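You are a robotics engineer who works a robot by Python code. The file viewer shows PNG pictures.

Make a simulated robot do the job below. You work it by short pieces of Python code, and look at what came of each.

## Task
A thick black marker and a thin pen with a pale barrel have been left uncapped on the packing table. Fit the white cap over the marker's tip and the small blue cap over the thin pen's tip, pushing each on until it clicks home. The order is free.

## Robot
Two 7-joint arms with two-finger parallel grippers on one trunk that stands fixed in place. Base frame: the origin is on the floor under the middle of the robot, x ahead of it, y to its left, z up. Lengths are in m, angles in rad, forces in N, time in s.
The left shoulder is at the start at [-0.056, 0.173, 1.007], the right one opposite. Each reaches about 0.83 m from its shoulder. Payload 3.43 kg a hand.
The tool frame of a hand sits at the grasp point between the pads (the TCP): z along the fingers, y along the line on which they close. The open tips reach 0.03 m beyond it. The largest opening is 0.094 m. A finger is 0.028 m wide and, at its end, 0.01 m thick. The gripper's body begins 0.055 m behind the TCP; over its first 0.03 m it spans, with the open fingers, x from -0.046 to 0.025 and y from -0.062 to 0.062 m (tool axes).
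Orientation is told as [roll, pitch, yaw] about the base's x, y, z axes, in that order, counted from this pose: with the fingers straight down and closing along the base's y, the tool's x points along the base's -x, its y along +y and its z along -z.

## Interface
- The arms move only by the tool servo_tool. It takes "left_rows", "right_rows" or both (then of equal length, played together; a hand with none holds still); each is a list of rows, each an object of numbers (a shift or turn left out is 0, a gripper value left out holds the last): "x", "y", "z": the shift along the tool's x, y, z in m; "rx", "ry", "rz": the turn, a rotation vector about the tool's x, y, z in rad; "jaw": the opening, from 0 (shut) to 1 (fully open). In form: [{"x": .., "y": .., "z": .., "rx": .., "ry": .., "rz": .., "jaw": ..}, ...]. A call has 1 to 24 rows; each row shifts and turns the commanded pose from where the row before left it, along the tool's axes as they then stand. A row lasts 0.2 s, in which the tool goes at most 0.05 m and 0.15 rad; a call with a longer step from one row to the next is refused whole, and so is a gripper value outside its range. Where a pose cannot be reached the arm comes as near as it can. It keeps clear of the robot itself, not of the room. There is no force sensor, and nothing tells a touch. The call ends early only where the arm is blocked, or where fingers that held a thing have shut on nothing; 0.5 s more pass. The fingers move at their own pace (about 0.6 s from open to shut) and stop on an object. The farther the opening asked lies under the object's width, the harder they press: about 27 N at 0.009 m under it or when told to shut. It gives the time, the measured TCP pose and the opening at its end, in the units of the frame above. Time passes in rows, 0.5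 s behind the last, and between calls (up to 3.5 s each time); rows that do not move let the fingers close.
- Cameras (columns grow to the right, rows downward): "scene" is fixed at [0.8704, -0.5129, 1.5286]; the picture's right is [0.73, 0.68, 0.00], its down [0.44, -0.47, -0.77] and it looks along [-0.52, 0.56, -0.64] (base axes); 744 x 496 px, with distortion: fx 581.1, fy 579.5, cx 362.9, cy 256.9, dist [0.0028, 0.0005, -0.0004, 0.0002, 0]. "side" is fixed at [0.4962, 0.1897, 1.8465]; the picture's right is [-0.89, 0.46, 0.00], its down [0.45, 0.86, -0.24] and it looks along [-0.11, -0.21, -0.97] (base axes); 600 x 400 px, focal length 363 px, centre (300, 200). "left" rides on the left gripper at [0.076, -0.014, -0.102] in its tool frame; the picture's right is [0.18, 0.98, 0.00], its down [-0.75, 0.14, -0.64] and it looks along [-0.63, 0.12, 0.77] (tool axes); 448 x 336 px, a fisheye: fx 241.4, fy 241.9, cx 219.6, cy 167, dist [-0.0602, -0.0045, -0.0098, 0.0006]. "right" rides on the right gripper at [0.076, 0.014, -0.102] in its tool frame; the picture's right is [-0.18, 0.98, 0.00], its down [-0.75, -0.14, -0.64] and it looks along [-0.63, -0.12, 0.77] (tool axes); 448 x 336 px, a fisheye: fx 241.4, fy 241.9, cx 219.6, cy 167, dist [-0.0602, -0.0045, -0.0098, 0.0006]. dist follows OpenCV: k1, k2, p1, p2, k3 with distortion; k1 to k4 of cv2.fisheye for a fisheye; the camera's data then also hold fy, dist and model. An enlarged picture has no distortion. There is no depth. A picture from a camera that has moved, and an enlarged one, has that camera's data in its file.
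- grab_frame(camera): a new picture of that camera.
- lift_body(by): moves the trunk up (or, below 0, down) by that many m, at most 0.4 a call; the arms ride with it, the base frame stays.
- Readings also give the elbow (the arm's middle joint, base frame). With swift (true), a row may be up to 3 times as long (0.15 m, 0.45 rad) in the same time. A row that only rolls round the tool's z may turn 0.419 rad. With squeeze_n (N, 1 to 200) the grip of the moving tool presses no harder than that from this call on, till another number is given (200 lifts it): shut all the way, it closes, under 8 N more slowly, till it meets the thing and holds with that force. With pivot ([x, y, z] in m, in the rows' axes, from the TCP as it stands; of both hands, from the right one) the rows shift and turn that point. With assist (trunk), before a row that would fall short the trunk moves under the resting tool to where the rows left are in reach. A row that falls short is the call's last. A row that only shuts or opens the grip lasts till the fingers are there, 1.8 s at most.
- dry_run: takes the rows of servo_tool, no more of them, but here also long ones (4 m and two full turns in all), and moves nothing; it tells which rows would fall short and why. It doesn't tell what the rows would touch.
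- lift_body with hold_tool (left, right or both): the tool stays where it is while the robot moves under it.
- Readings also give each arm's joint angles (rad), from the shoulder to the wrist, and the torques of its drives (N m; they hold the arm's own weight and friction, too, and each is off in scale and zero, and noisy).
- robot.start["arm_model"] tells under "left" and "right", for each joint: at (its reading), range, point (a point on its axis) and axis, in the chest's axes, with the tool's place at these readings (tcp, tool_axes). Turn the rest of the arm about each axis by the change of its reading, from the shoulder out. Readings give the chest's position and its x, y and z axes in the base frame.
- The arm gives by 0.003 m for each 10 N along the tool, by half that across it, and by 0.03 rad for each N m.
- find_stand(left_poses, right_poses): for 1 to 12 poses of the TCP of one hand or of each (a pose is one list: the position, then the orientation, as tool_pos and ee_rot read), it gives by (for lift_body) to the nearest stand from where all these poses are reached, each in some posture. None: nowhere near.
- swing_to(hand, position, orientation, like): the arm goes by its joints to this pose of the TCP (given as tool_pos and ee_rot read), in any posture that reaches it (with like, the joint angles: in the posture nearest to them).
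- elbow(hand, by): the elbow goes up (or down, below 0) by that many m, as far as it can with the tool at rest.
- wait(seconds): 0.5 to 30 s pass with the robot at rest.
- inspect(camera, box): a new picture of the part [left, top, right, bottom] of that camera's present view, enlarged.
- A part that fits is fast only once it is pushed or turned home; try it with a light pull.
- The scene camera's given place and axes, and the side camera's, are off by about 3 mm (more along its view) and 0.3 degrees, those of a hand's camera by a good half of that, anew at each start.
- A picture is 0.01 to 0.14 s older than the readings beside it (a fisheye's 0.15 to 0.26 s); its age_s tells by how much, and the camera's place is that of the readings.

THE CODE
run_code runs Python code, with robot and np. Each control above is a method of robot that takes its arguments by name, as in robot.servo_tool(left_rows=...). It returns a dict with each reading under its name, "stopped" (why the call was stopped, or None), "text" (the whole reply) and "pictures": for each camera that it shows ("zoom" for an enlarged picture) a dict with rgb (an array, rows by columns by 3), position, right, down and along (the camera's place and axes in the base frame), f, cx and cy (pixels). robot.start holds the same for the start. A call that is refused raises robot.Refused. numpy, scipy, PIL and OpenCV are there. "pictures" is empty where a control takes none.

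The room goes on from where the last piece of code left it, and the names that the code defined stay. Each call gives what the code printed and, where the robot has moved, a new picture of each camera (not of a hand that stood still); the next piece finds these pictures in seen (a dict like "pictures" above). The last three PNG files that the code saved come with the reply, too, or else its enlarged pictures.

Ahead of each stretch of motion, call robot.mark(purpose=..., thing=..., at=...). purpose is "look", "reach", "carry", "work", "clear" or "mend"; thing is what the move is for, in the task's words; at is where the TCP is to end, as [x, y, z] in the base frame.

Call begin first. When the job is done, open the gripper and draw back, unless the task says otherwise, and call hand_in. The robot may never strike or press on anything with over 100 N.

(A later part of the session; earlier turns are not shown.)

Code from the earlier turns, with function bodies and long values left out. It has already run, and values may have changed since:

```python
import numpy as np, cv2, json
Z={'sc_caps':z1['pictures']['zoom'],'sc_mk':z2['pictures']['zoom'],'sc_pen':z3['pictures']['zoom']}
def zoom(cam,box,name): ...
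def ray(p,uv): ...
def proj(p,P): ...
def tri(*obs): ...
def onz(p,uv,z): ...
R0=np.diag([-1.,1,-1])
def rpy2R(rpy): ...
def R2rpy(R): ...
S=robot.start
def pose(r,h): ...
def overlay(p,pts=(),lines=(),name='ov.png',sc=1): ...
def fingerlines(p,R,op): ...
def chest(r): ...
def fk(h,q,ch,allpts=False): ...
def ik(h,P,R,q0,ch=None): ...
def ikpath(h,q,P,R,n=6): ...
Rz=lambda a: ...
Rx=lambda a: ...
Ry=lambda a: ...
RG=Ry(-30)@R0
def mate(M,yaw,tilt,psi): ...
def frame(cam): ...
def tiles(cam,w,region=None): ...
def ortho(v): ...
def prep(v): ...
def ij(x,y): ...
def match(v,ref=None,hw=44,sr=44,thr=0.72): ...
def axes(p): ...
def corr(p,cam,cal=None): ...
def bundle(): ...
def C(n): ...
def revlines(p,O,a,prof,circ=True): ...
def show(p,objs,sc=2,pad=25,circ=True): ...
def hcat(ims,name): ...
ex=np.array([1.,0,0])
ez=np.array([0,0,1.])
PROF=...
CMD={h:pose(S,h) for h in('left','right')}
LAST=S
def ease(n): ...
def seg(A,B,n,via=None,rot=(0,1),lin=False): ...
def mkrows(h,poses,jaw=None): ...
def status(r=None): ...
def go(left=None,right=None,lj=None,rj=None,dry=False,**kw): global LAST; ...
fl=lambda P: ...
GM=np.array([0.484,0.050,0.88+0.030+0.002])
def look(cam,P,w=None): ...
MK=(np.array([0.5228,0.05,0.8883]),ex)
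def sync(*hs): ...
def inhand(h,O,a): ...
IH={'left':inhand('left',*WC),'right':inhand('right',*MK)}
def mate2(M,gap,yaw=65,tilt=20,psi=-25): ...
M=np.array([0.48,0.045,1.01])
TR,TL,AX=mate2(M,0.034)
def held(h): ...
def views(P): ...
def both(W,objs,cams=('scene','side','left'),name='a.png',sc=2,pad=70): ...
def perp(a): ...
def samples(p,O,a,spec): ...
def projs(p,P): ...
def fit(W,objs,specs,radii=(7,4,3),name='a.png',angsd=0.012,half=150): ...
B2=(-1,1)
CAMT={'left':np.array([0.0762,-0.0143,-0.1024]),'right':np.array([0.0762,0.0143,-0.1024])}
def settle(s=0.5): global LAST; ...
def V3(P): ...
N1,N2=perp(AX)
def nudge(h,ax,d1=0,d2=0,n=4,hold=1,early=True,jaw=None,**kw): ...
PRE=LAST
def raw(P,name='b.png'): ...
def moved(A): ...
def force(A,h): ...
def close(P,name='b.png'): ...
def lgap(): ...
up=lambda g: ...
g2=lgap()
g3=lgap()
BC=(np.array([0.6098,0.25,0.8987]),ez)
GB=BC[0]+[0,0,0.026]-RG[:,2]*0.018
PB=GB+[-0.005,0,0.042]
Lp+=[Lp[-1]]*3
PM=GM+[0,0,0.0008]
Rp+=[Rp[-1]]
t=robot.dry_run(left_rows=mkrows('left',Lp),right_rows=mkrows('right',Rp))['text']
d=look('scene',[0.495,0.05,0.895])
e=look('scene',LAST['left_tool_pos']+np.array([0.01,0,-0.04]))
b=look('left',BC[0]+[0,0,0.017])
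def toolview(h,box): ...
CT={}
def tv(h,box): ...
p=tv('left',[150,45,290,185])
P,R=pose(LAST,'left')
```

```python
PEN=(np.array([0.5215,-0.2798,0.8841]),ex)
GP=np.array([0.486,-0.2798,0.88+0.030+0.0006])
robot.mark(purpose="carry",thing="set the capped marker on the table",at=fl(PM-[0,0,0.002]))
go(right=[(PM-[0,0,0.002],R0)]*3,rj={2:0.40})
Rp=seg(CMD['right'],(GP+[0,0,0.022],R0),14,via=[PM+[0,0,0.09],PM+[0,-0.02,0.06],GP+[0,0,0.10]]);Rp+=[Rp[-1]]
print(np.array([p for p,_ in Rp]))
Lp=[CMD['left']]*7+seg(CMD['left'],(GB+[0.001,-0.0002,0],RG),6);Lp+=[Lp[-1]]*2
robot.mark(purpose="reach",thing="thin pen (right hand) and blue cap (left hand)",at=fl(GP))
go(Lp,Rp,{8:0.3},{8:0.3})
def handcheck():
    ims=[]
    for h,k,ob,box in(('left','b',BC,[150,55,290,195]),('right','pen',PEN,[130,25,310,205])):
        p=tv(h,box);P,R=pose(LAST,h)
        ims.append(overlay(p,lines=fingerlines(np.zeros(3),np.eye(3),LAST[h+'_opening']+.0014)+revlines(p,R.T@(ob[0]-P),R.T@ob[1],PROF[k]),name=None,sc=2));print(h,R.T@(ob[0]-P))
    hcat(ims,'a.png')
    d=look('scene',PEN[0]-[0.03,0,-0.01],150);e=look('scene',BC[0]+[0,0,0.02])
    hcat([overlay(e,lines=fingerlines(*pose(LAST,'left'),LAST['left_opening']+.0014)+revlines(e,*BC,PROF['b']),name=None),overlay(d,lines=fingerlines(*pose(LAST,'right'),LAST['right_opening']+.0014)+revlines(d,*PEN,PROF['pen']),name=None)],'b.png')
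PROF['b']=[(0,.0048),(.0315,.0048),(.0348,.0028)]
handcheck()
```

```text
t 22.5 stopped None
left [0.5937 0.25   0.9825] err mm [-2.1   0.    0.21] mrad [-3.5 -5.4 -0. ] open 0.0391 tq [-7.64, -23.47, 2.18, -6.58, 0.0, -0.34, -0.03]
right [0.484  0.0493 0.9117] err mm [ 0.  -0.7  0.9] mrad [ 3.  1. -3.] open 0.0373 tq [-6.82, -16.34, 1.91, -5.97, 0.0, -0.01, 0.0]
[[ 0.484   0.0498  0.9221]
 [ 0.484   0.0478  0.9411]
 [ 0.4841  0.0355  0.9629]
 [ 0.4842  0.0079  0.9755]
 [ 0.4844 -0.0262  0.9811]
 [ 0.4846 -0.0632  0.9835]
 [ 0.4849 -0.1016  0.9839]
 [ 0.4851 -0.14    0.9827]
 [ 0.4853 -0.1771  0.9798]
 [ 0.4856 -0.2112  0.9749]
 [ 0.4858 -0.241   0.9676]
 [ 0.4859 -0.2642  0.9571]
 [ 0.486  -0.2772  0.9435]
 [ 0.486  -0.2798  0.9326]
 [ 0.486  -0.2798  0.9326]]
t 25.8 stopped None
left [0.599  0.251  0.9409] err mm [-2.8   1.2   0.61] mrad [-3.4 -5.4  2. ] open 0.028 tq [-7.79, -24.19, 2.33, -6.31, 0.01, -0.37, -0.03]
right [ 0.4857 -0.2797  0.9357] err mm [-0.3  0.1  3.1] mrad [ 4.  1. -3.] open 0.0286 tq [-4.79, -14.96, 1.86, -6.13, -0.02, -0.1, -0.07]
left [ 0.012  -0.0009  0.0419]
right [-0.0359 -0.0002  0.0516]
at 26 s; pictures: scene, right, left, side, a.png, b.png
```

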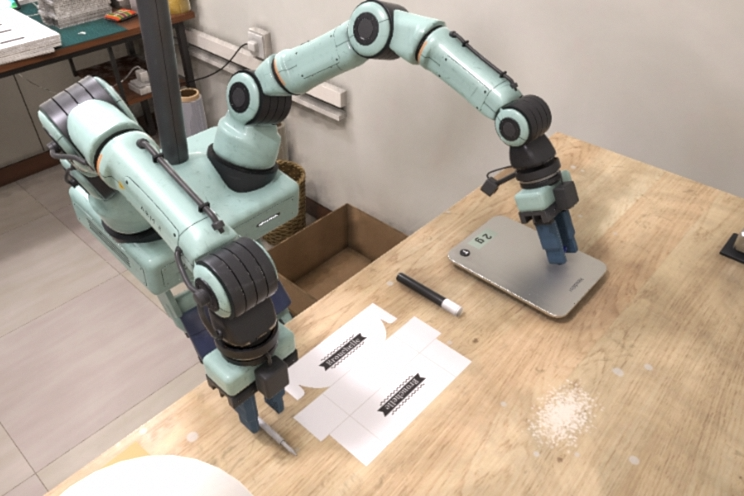

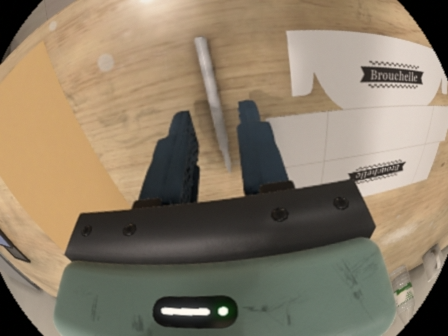

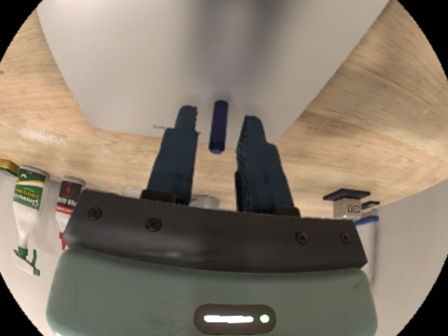

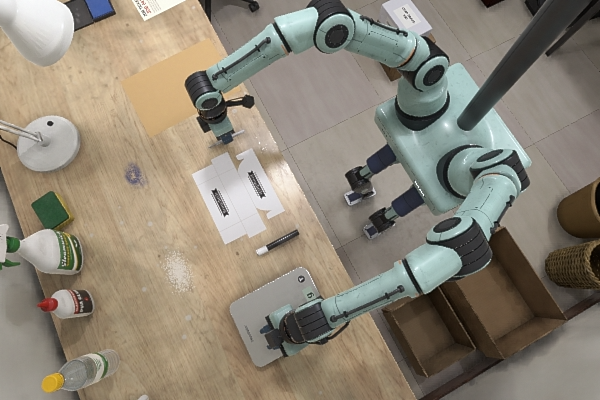

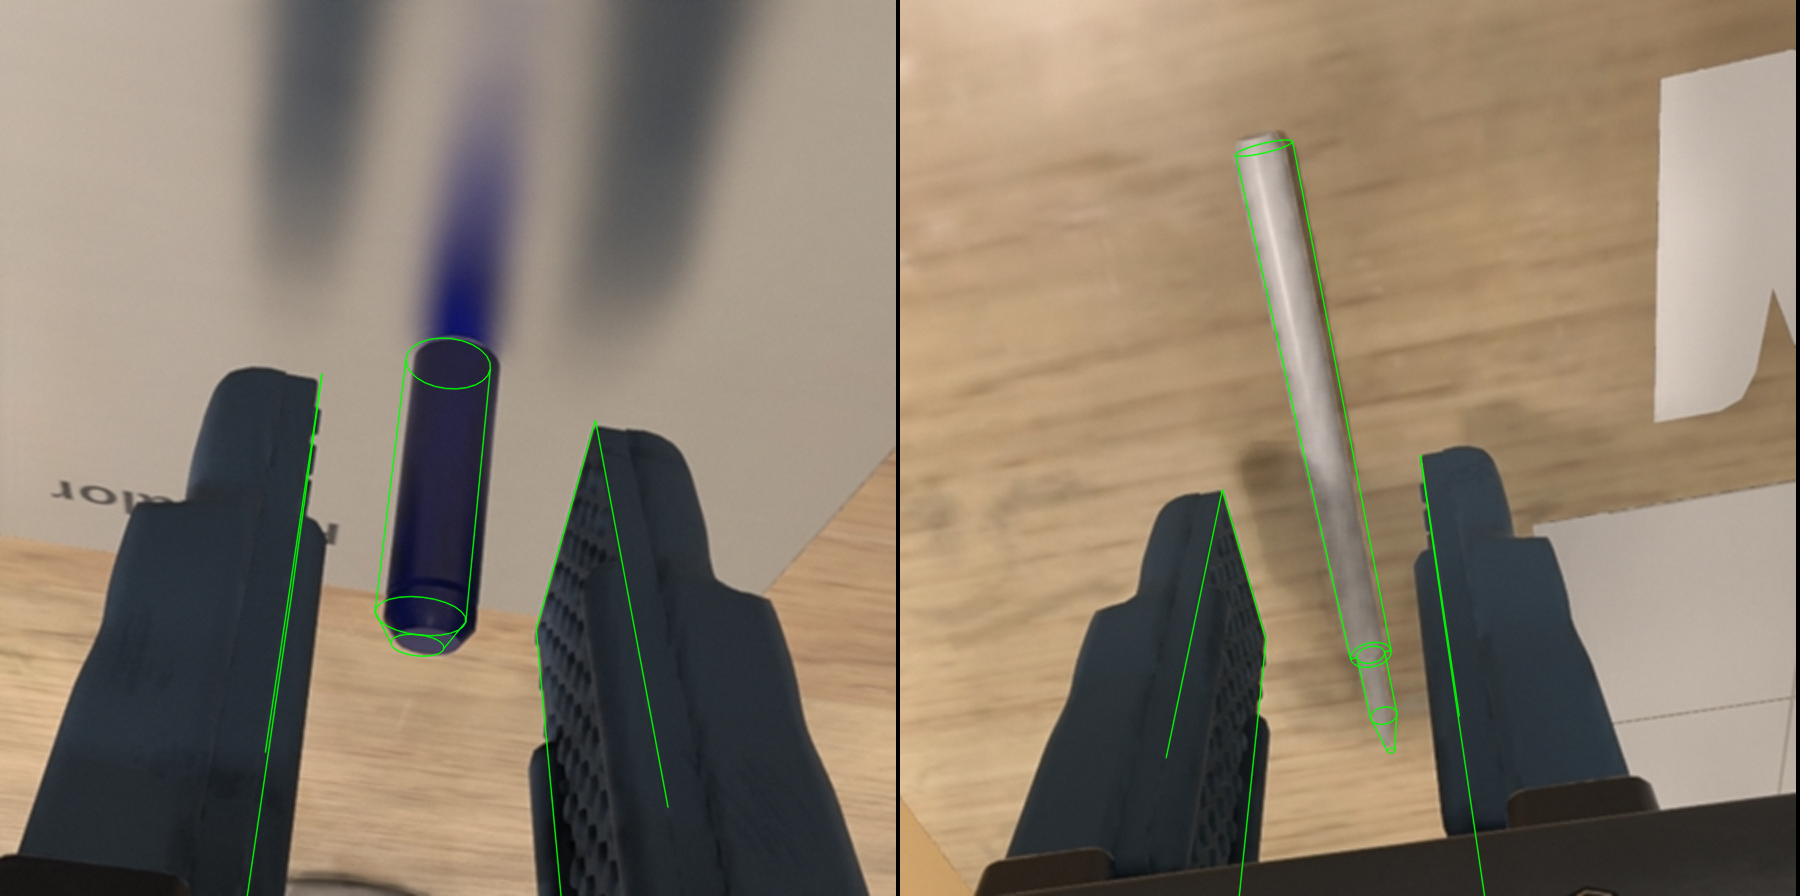

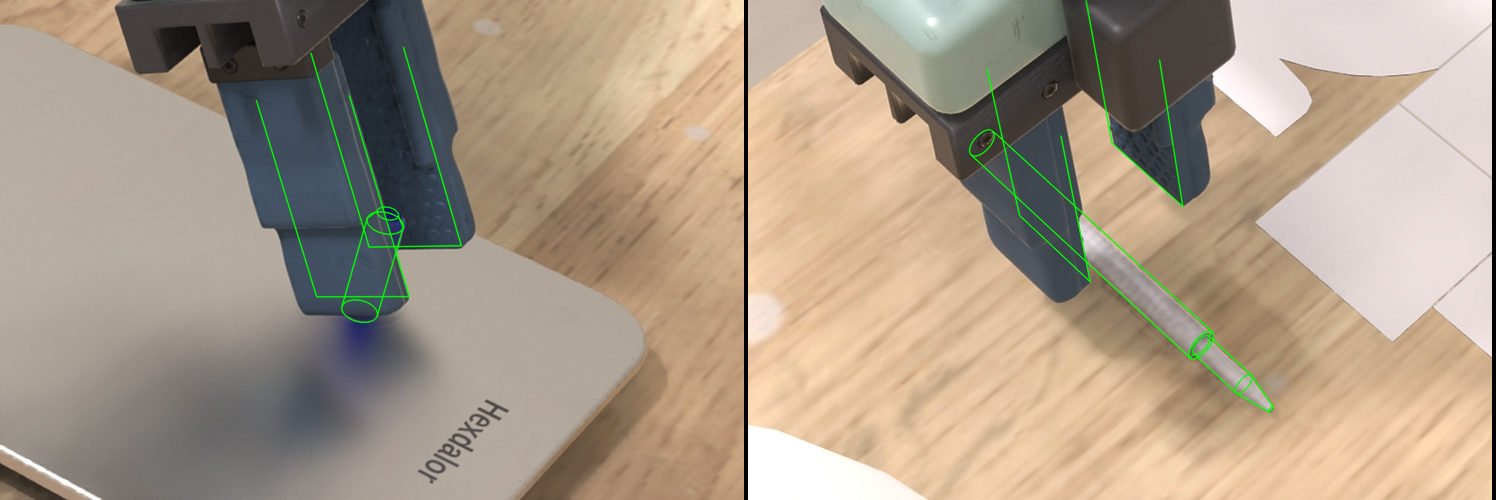

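```python
Rp=seg(CMD['right'],(CMD['right'][0]-[0,0,0.0243],R0),4);Rp+=[Rp[-1]]
robot.mark(purpose="reach",thing="thin pen (right hand) and blue cap (left hand)",at=fl(GP))
go([CMD['left']]*5,Rp,{0:0})
handcheck()
```

```text
t 26.9 stopped None
left [0.599  0.251  0.9409] err mm [-2.8   1.2   0.61] mrad [-3.4 -5.4  2. ] open 0.0089 tq [-7.91, -23.82, 2.24, -6.24, -0.01, -0.35, -0.04]
right [ 0.4856 -0.2792  0.911 ] err mm [-0.4  0.6  2.7] mrad [ 3.  1. -3.] open 0.0286 tq [-5.04, -15.56, 1.76, -5.58, -0.06, -0.09, 0.01]
left [ 0.012  -0.0009  0.0419]
right [-0.0359 -0.0006  0.0269]
at 27 s; pictures: scene, right, left, side, a.png, b.png
```

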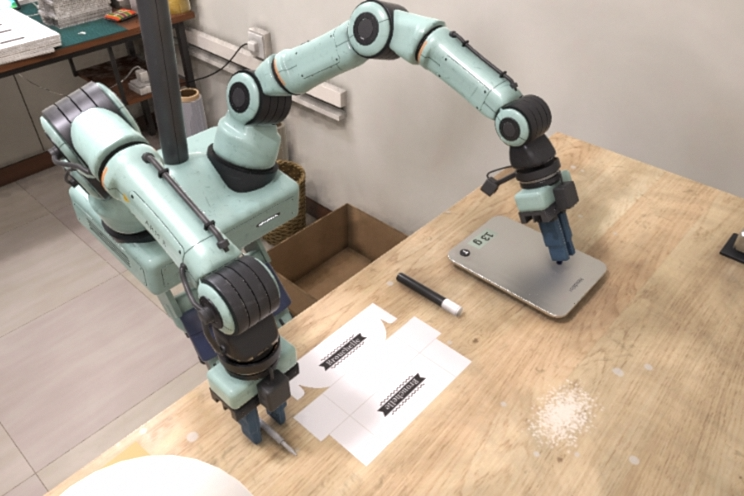

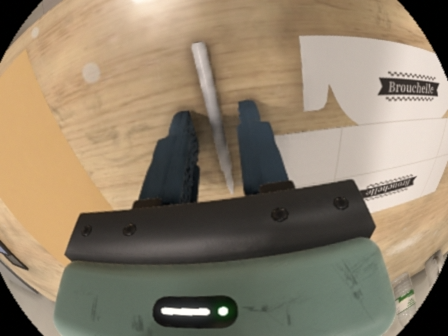

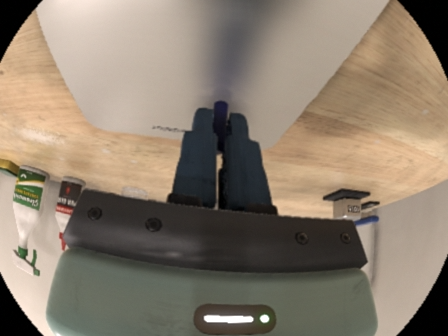

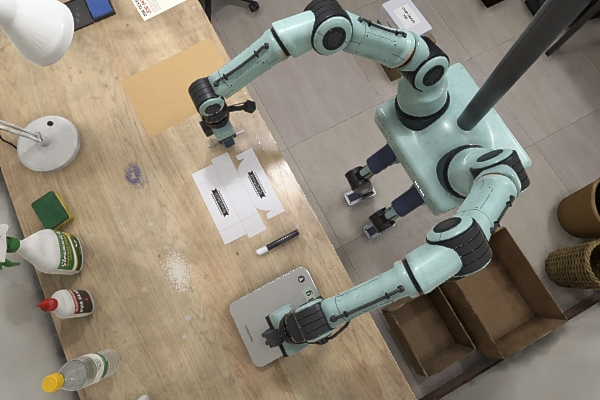

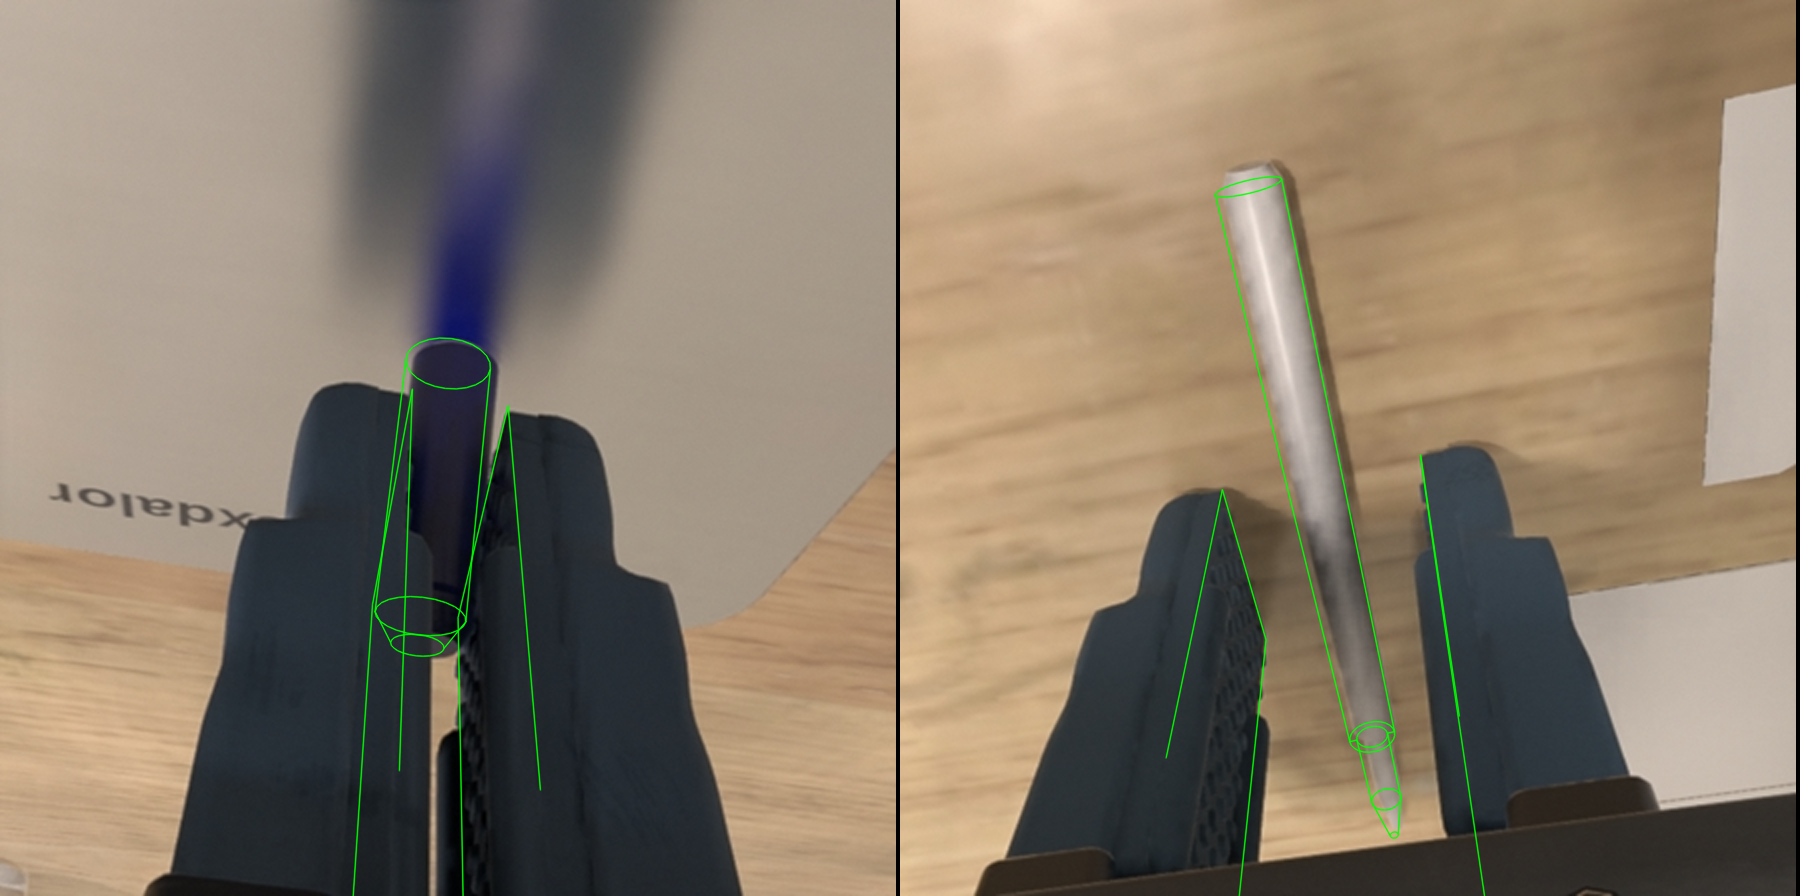

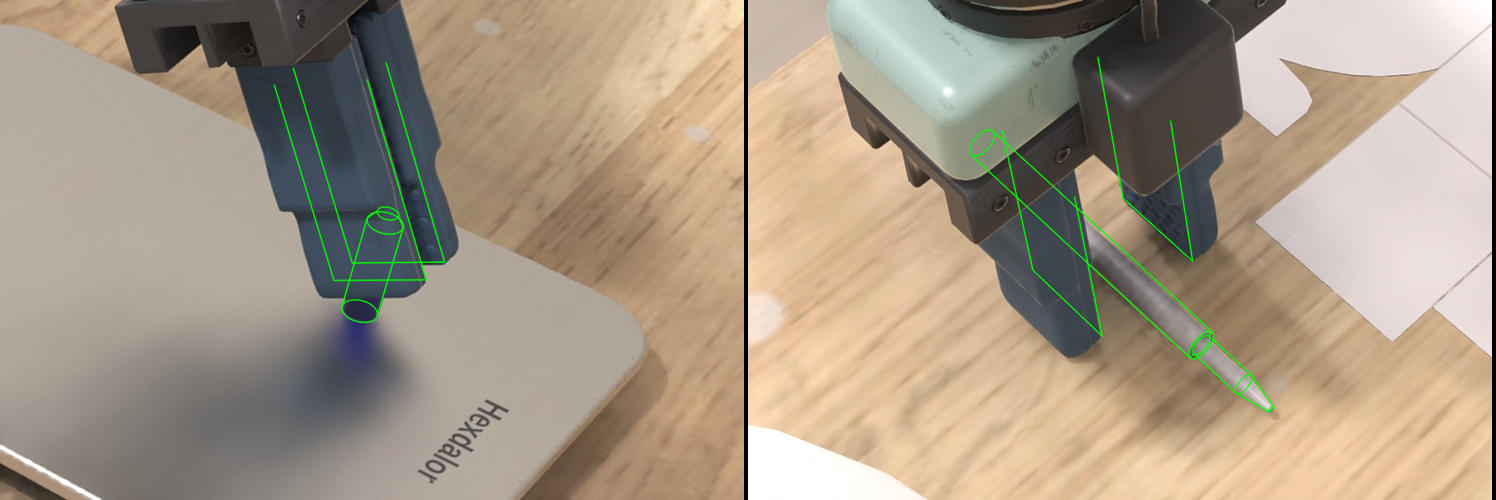

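```python
go(right=[CMD['right']],rj={0:0})
GPCMD=CMD['right'];GPREAD=pose(LAST,'right')
IH={'left':inhand('left',*BC),'right':inhand('right',*PEN)};print(IH)
TR,TL,AX=mate2(M,0.036)
Lp=seg(CMD['left'],TL,17,via=[CMD['left'][0]+[0,0,0.09],TL[0]+AX*0.06],rot=(0.1,0.93));Lp+=[Lp[-1]]*2
Rp=seg(CMD['right'],TR,15,via=[CMD['right'][0]+[0,0,0.09],TR[0]-AX*0.08],rot=(0.08,0.97));Rp+=[Rp[-1]]*4
for (pl_,rl_),(pr_,rr_) in zip(Lp,Rp):
    tip=pr_+rr_@(IH['right'][0]+IH['right'][1]*0.026);back=pr_+rr_@(IH['right'][0]-IH['right'][1]*0.092)
    print(tip,back[2].round(3),pl_+rl_@IH['left'][0])
go(Lp+[(TL[0]-AX*0.049,TL[1])],Rp+[Rp[-1]],dry=True)
handcheck()
```

```text
t 27.5 stopped None
left [0.599  0.251  0.9409] err mm [-2.8   1.2   0.61] mrad [-3.4 -5.4  2. ] open 0.0089 tq [-7.9, -24.26, 2.31, -6.04, 0.04, -0.33, -0.05]
right [ 0.4855 -0.2793  0.9109] err mm [-0.5  0.5  2.6] mrad [ 3.  1. -3.] open 0.0063 tq [-5.14, -15.4, 1.93, -5.83, -0.02, -0.01, -0.03]
{'left': (array([0.012 , 0.    , 0.0419]), array([-0.5047,  0.    , -0.8633])), 'right': (array([-0.036 ,  0.    ,  0.0268]), array([-1.   ,  0.   , -0.001]))}
[ 0.5479 -0.2791  0.8902] 0.89 [0.6123 0.2497 0.903 ]
[ 0.5468 -0.2748  0.9037] 0.904 [0.6118 0.2492 0.911 ]
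[ 0.5444 -0.2597  0.9201] 0.918 [0.6104 0.2474 0.9215]
[ 0.5403 -0.2358  0.9356] 0.93 [0.6069 0.2406 0.9338]
[ 0.5347 -0.2062  0.949 ] 0.94 [0.6013 0.2312 0.9474]
[ 0.528  -0.1728  0.9605] 0.948 [0.5935 0.2193 0.9612]
[ 0.5205 -0.1374  0.9703] 0.953 [0.5837 0.205  0.9746]
[ 0.5127 -0.1015  0.9789] 0.957 [0.5724 0.1891 0.9867]
[ 0.505  -0.0662  0.9865] 0.961 [0.5602 0.1723 0.9974]
[ 0.4981 -0.0329  0.9934] 0.964 [0.5478 0.1553 1.0064]
[ 0.4924 -0.0026  0.9998] 0.966 [0.5357 0.1386 1.0137]
[0.4886 0.0235 1.0058] 0.969 [0.5244 0.123  1.0193]
[0.4869 0.0446 1.0114] 0.973 [0.5145 0.1088 1.0232]
[0.4873 0.0595 1.0162] 0.976 [0.5062 0.0966 1.0256]
[0.4903 0.0671 1.0189] 0.978 [0.5    0.0867 1.0259]
[0.4903 0.0671 1.0189] 0.978 [0.4963 0.0799 1.0239]
[0.4903 0.0671 1.0189] 0.978 [0.4943 0.0756 1.0223]
[0.4903 0.0671 1.0189] 0.978 [0.4943 0.0756 1.0223]
[0.4903 0.0671 1.0189] 0.978 [0.4943 0.0756 1.0223]
left_rows 20 0.049000000000000016 0.12518637144562023
right_rows 20 0.03012997820059741 0.12152215793847389
every row is in reach
left [ 0.012  -0.0009  0.0419]
right [-0.036  -0.0005  0.0268]
at 28 s; pictures: scene, right, side, a.png, b.png
```

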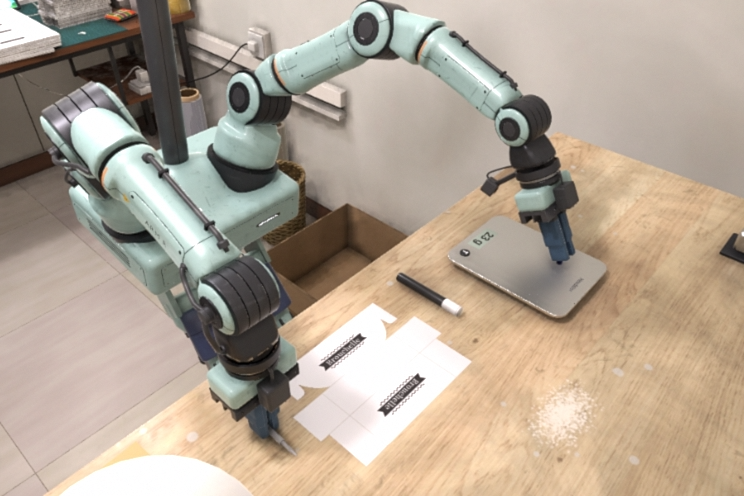

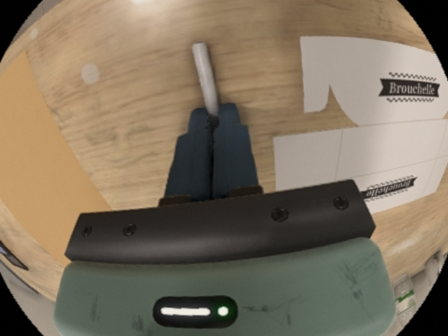

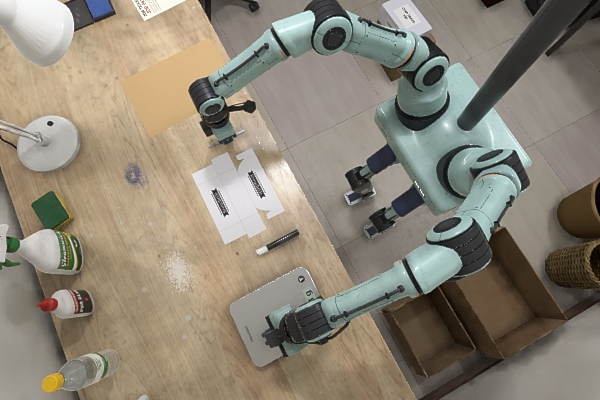

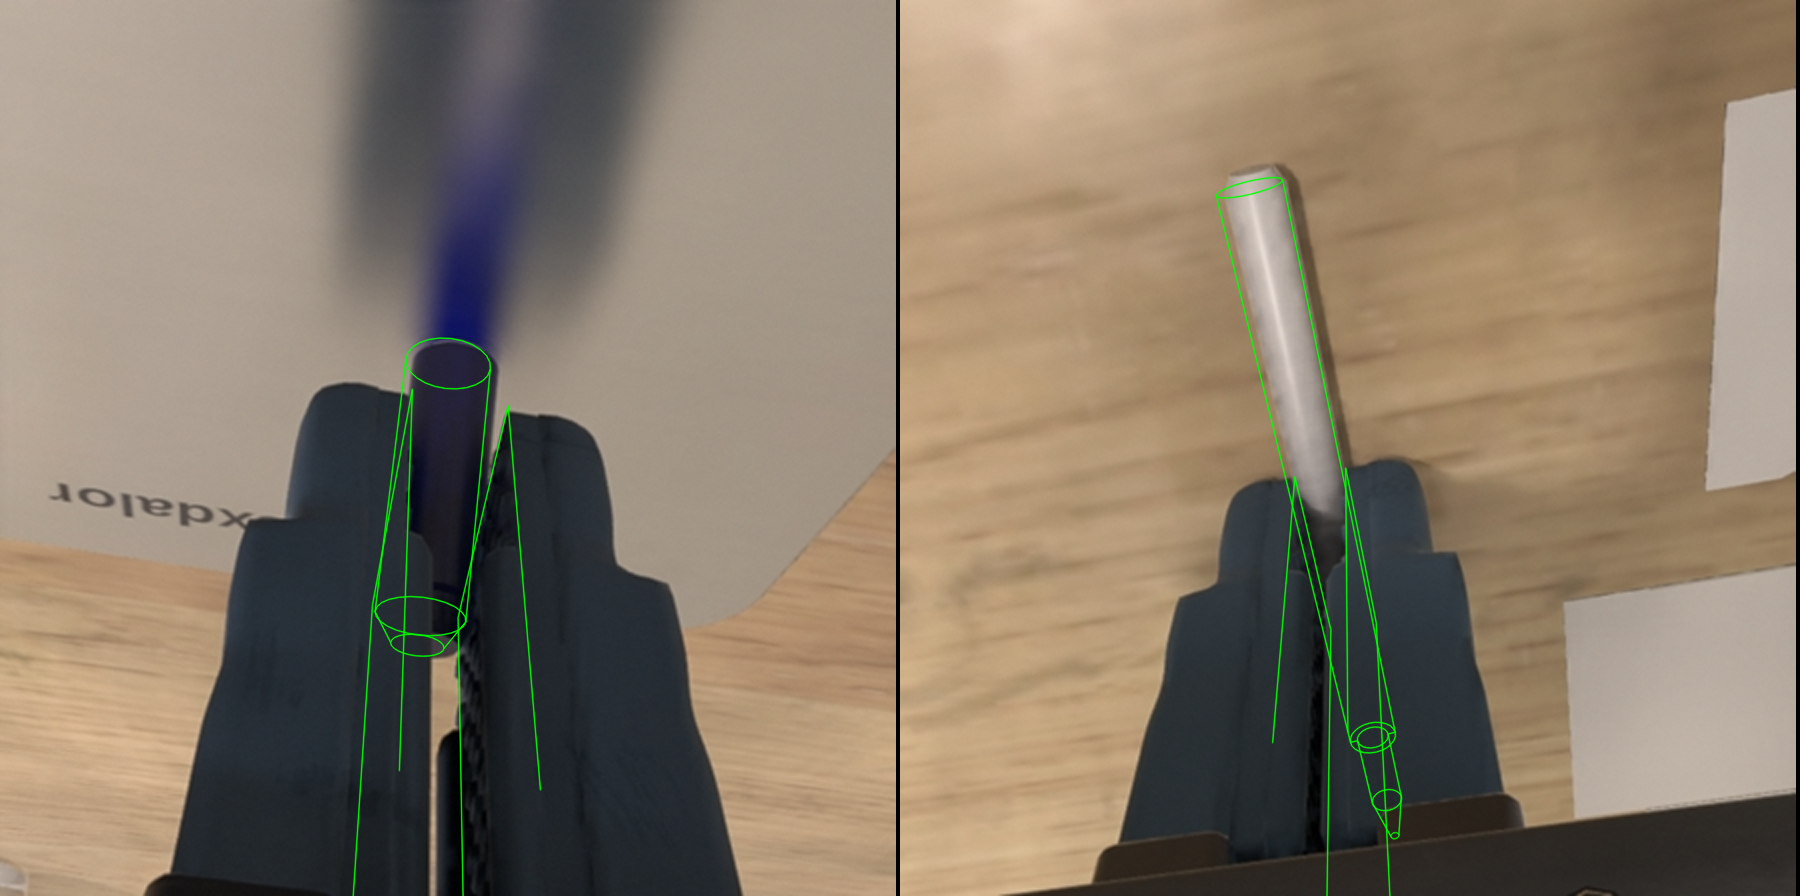

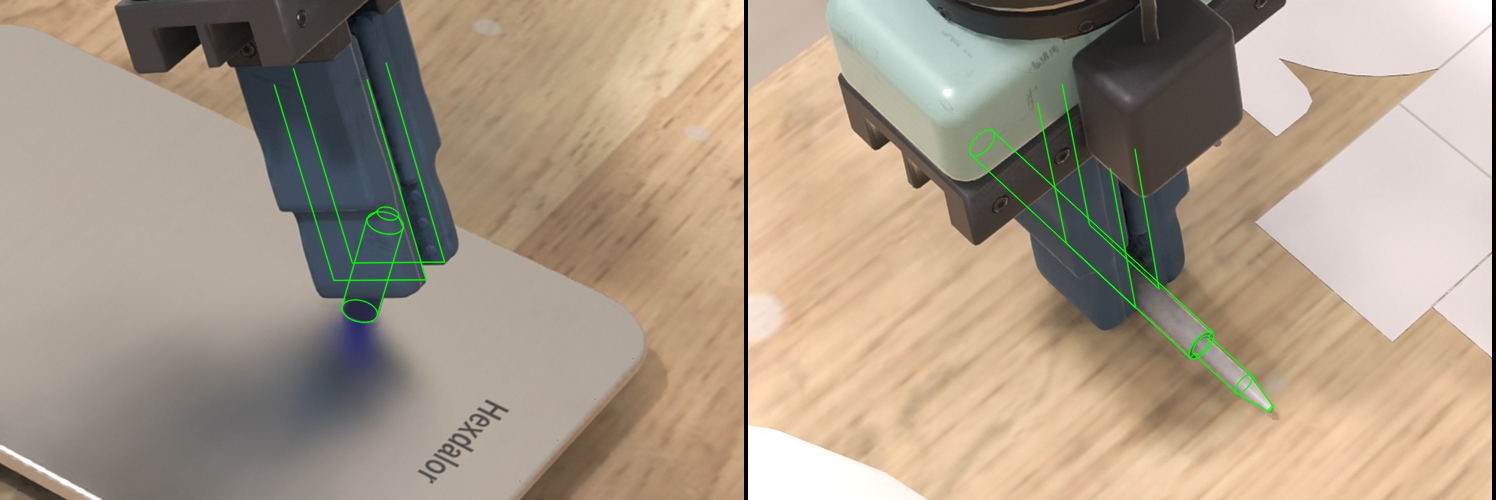

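```python
rref=tv('right',[150,25,270,145])['rgb']
robot.mark(purpose="carry",thing="blue cap to the thin pen's tip",at=fl(TL[0]))
go(Lp,Rp)
PROF['pen']=[(-0.089,.0039),(0,.0039),(0,.0027),(.016,.0027),(.026,.0008)]
W=V3(M+AX*0.022)
both(W,[('pen',*held('right')),('b',*held('left'))])
```

```text
t 31.4 stopped None
left [0.4973 0.1165 1.037 ] err mm [-3.96  0.36  0.18] mrad [ 0.7 -4.   1.2] open 0.0089 tq [-6.53, -24.2, 5.01, -4.12, 1.07, 0.27, -0.03]
right [0.4635 0.0054 1.0222] err mm [ 1.68 -0.62 -0.63] mrad [3.2 4.7 0.6] open 0.0063 tq [-5.31, -14.14, 3.86, -5.39, 0.18, -0.36, -0.01]
at 31 s; pictures: scene, right, left, side, a.png
```

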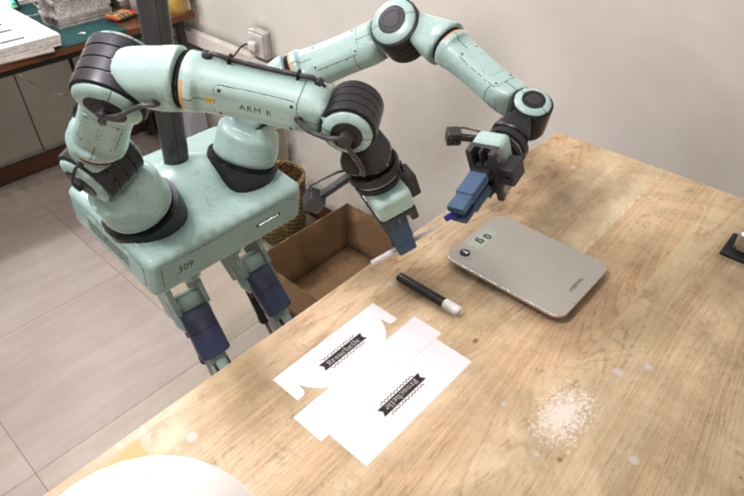

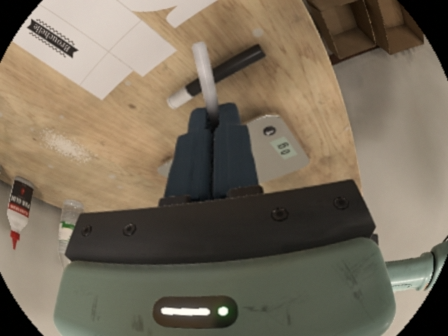

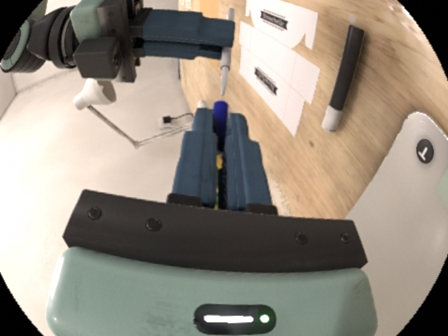

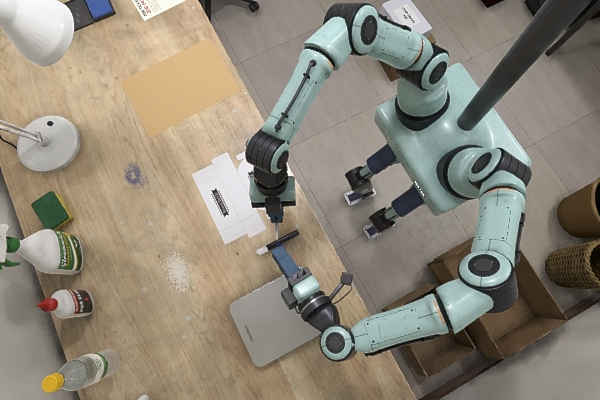

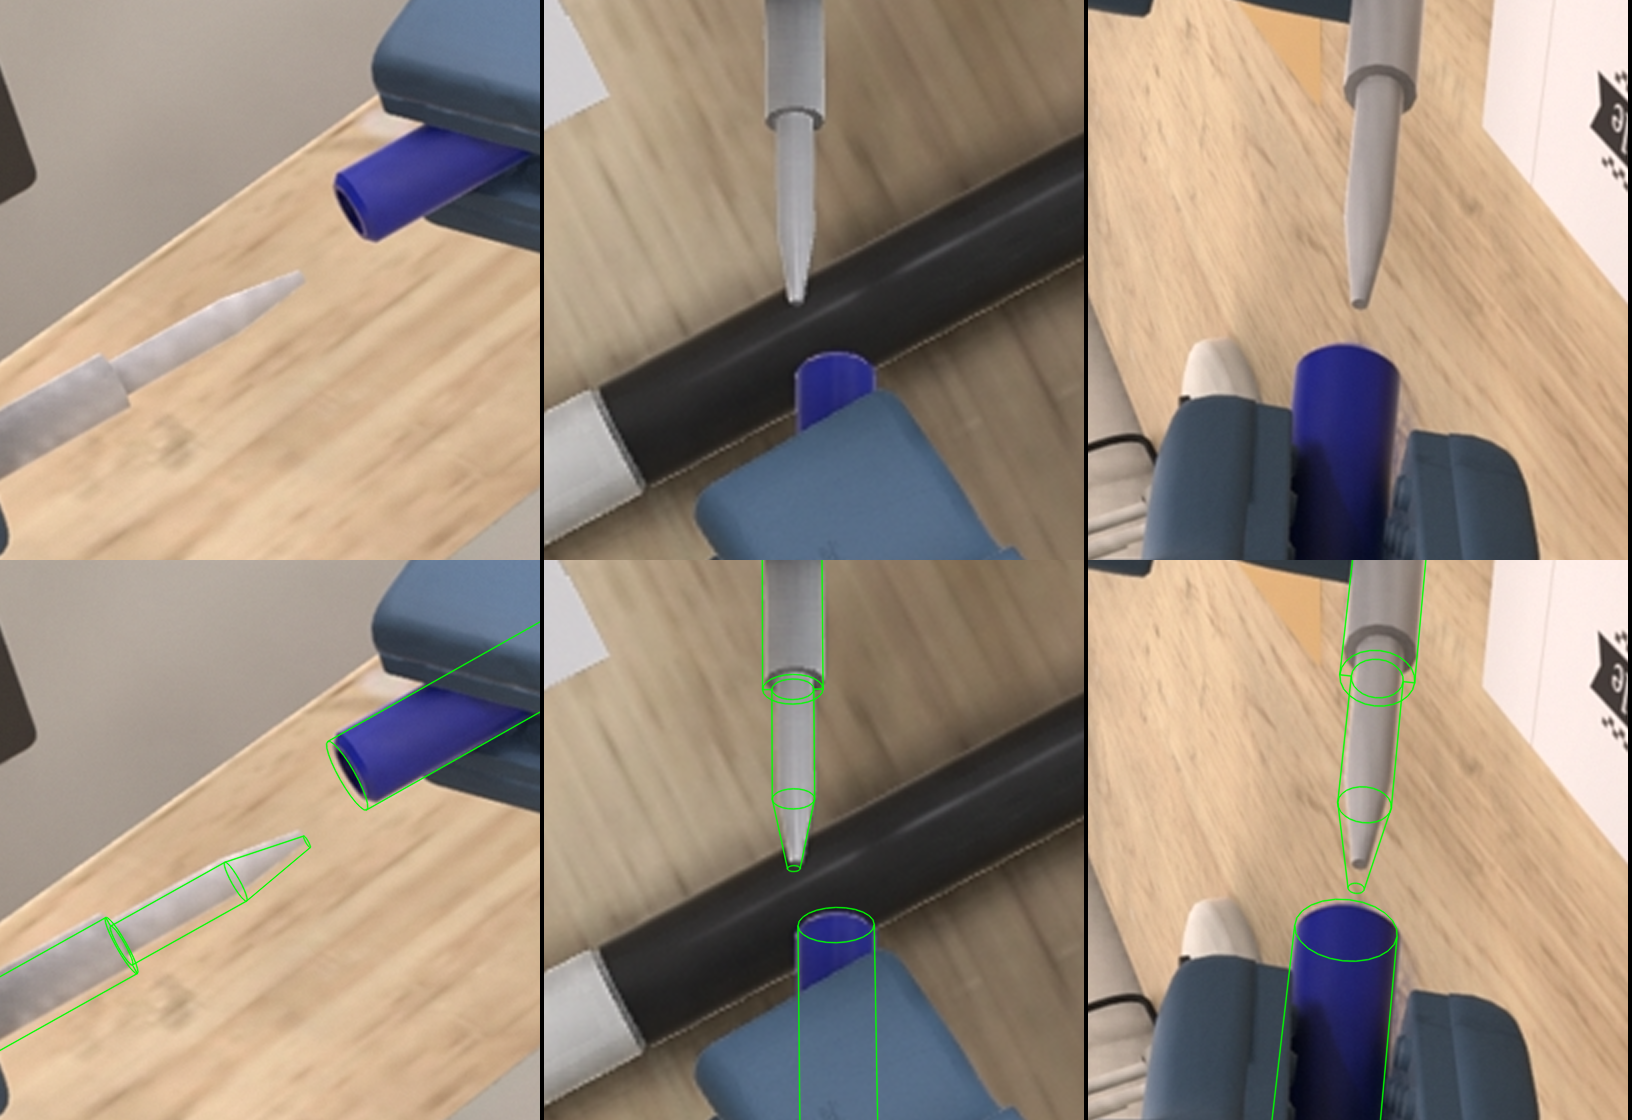

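```python
PROF['pen']=[(-0.089,.0038),(0,.0038),(0,.0024),(.017,.0024),(.026,.0008)]
PROF['b']=[(0,.0042),(.0007,.0049),(.0315,.0049),(.0348,.0028)]
pbar=('s',-.016,.0038,-.002,.0038,B2,10)
pspec=[pbar,('s',.004,.0024,.015,.0024,B2,10),('s',.019,.00205,.025,.001,B2,6),('c',.026,.0008,140,220,5)]
SP={(0,'scene'):pspec[:3]+[('c',.026,.0008,-40,40,5),('s',-.085,.0038,-.062,.0038,B2,10),('c',0,.0038,48,75,4),('c',0,.0038,-75,-48,4)],(0,'side'):pspec+[('c',0,.0038,-60,60,6)],(0,'left'):pspec+[('c',0,.0038,-60,60,6)],
(1,'scene'):[('c',0,.0042,110,250,10),('s',.0015,.0049,.008,.0049,B2,10)],
(1,'side'):[('c',0,.0042,-60,60,8),('s',.0015,.0049,.0028,.0049,B2,4),('s',.003,.0049,.007,.0049,(1,),4)],
(1,'left'):[('c',.0007,.0049,-70,70,12),('s',.0015,.0049,.005,.0049,B2,6)]}
o,a=held('right');oc,ac=held('left')
OB=fit(W,[('pen',o-AX*0.001-N1*0.0007,a),('b',oc+AX*0.0007,ac)],SP,radii=(9,6,4,3),angsd=0.008)
```

```text
gap mm 36.48  cap mouth off pen axis (n1,n2) mm [-4.45  0.86] cap-pen angle mrad [-3.1  1.9] sd [0.12 0.12 0.1  8.29 8.2 ]
pen [-0.83  0.1  -0.84] [ 1.3 -1.4] cap [35.66 -4.3  -0.03] [-1.8  0.5]
at 31 s; pictures: a.png
```

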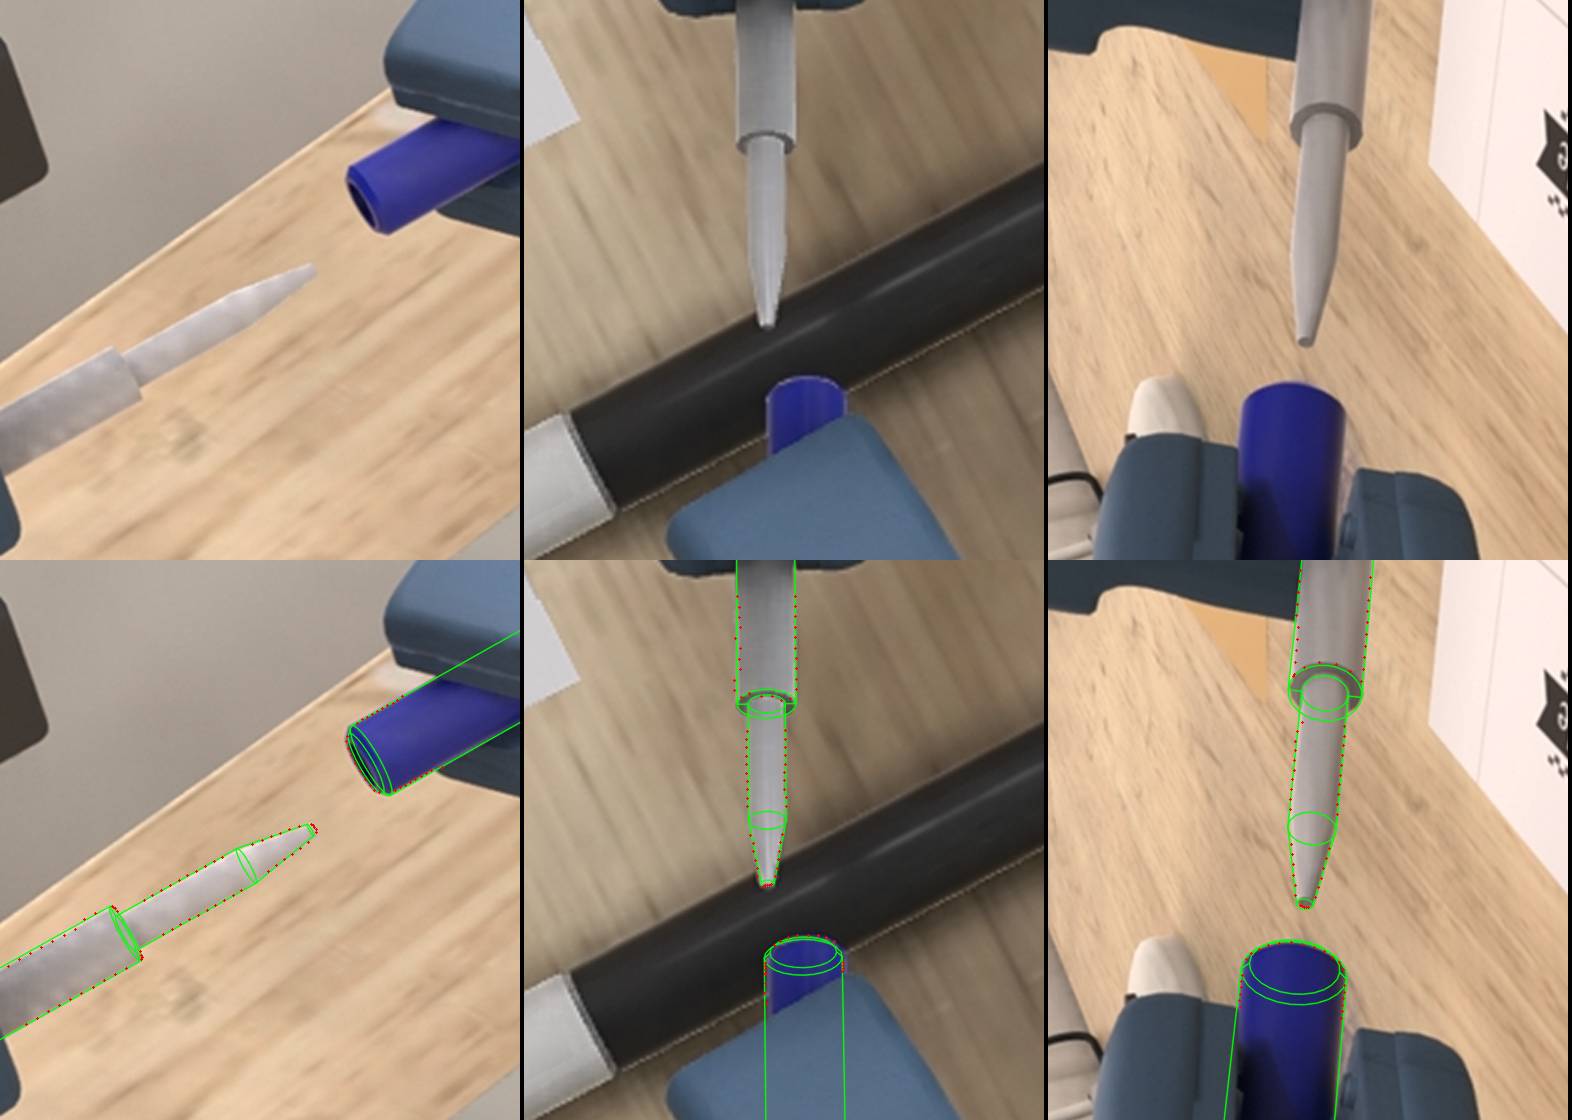

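```python
robot.mark(purpose="carry",thing="blue cap to the thin pen's tip",at=fl(CMD['left'][0]-AX*0.0085+N1*0.0038))
def track(A):
    out=[]
    for (O,a),h,k in zip(OB,('right','left'),('pen','b')):
        out.append((k,O+pose(LAST,h)[0]-pose(A,h)[0],held(h)[1]))
    return out
A=LAST;nudge('left',-8.5,3.8,-0.9,n=3)
W=V3(M+AX*0.018);OB=fit(W,track(A),SP,radii=(9,6,4,3),angsd=0.008)
```

```text
t 32.6 stopped None
left [0.4991 0.1075 1.035 ] err mm [-2.36 -0.08  1.94] mrad [ 0.7 -4.   1.2] open 0.0089 tq [-6.19, -23.96, 5.12, -4.05, 1.14, 0.23, -0.08]
right [0.4636 0.0053 1.0222] err mm [ 1.78 -0.72 -0.63] mrad [3.2 4.7 0.6] open 0.0063 tq [-5.41, -13.9, 3.93, -5.61, 0.21, -0.35, -0.03]
gap mm 28.61  cap mouth off pen axis (n1,n2) mm [0.49 0.12] cap-pen angle mrad [-1.5  2.6] sd [0.11 0.11 0.09 8.29 8.17]
pen [-1.74  1.45 -0.5 ] [-0.1 -2.4] cap [26.87  1.93 -0.44] [-1.7  0.2]
at 33 s; pictures: scene, left, side, a.png
```

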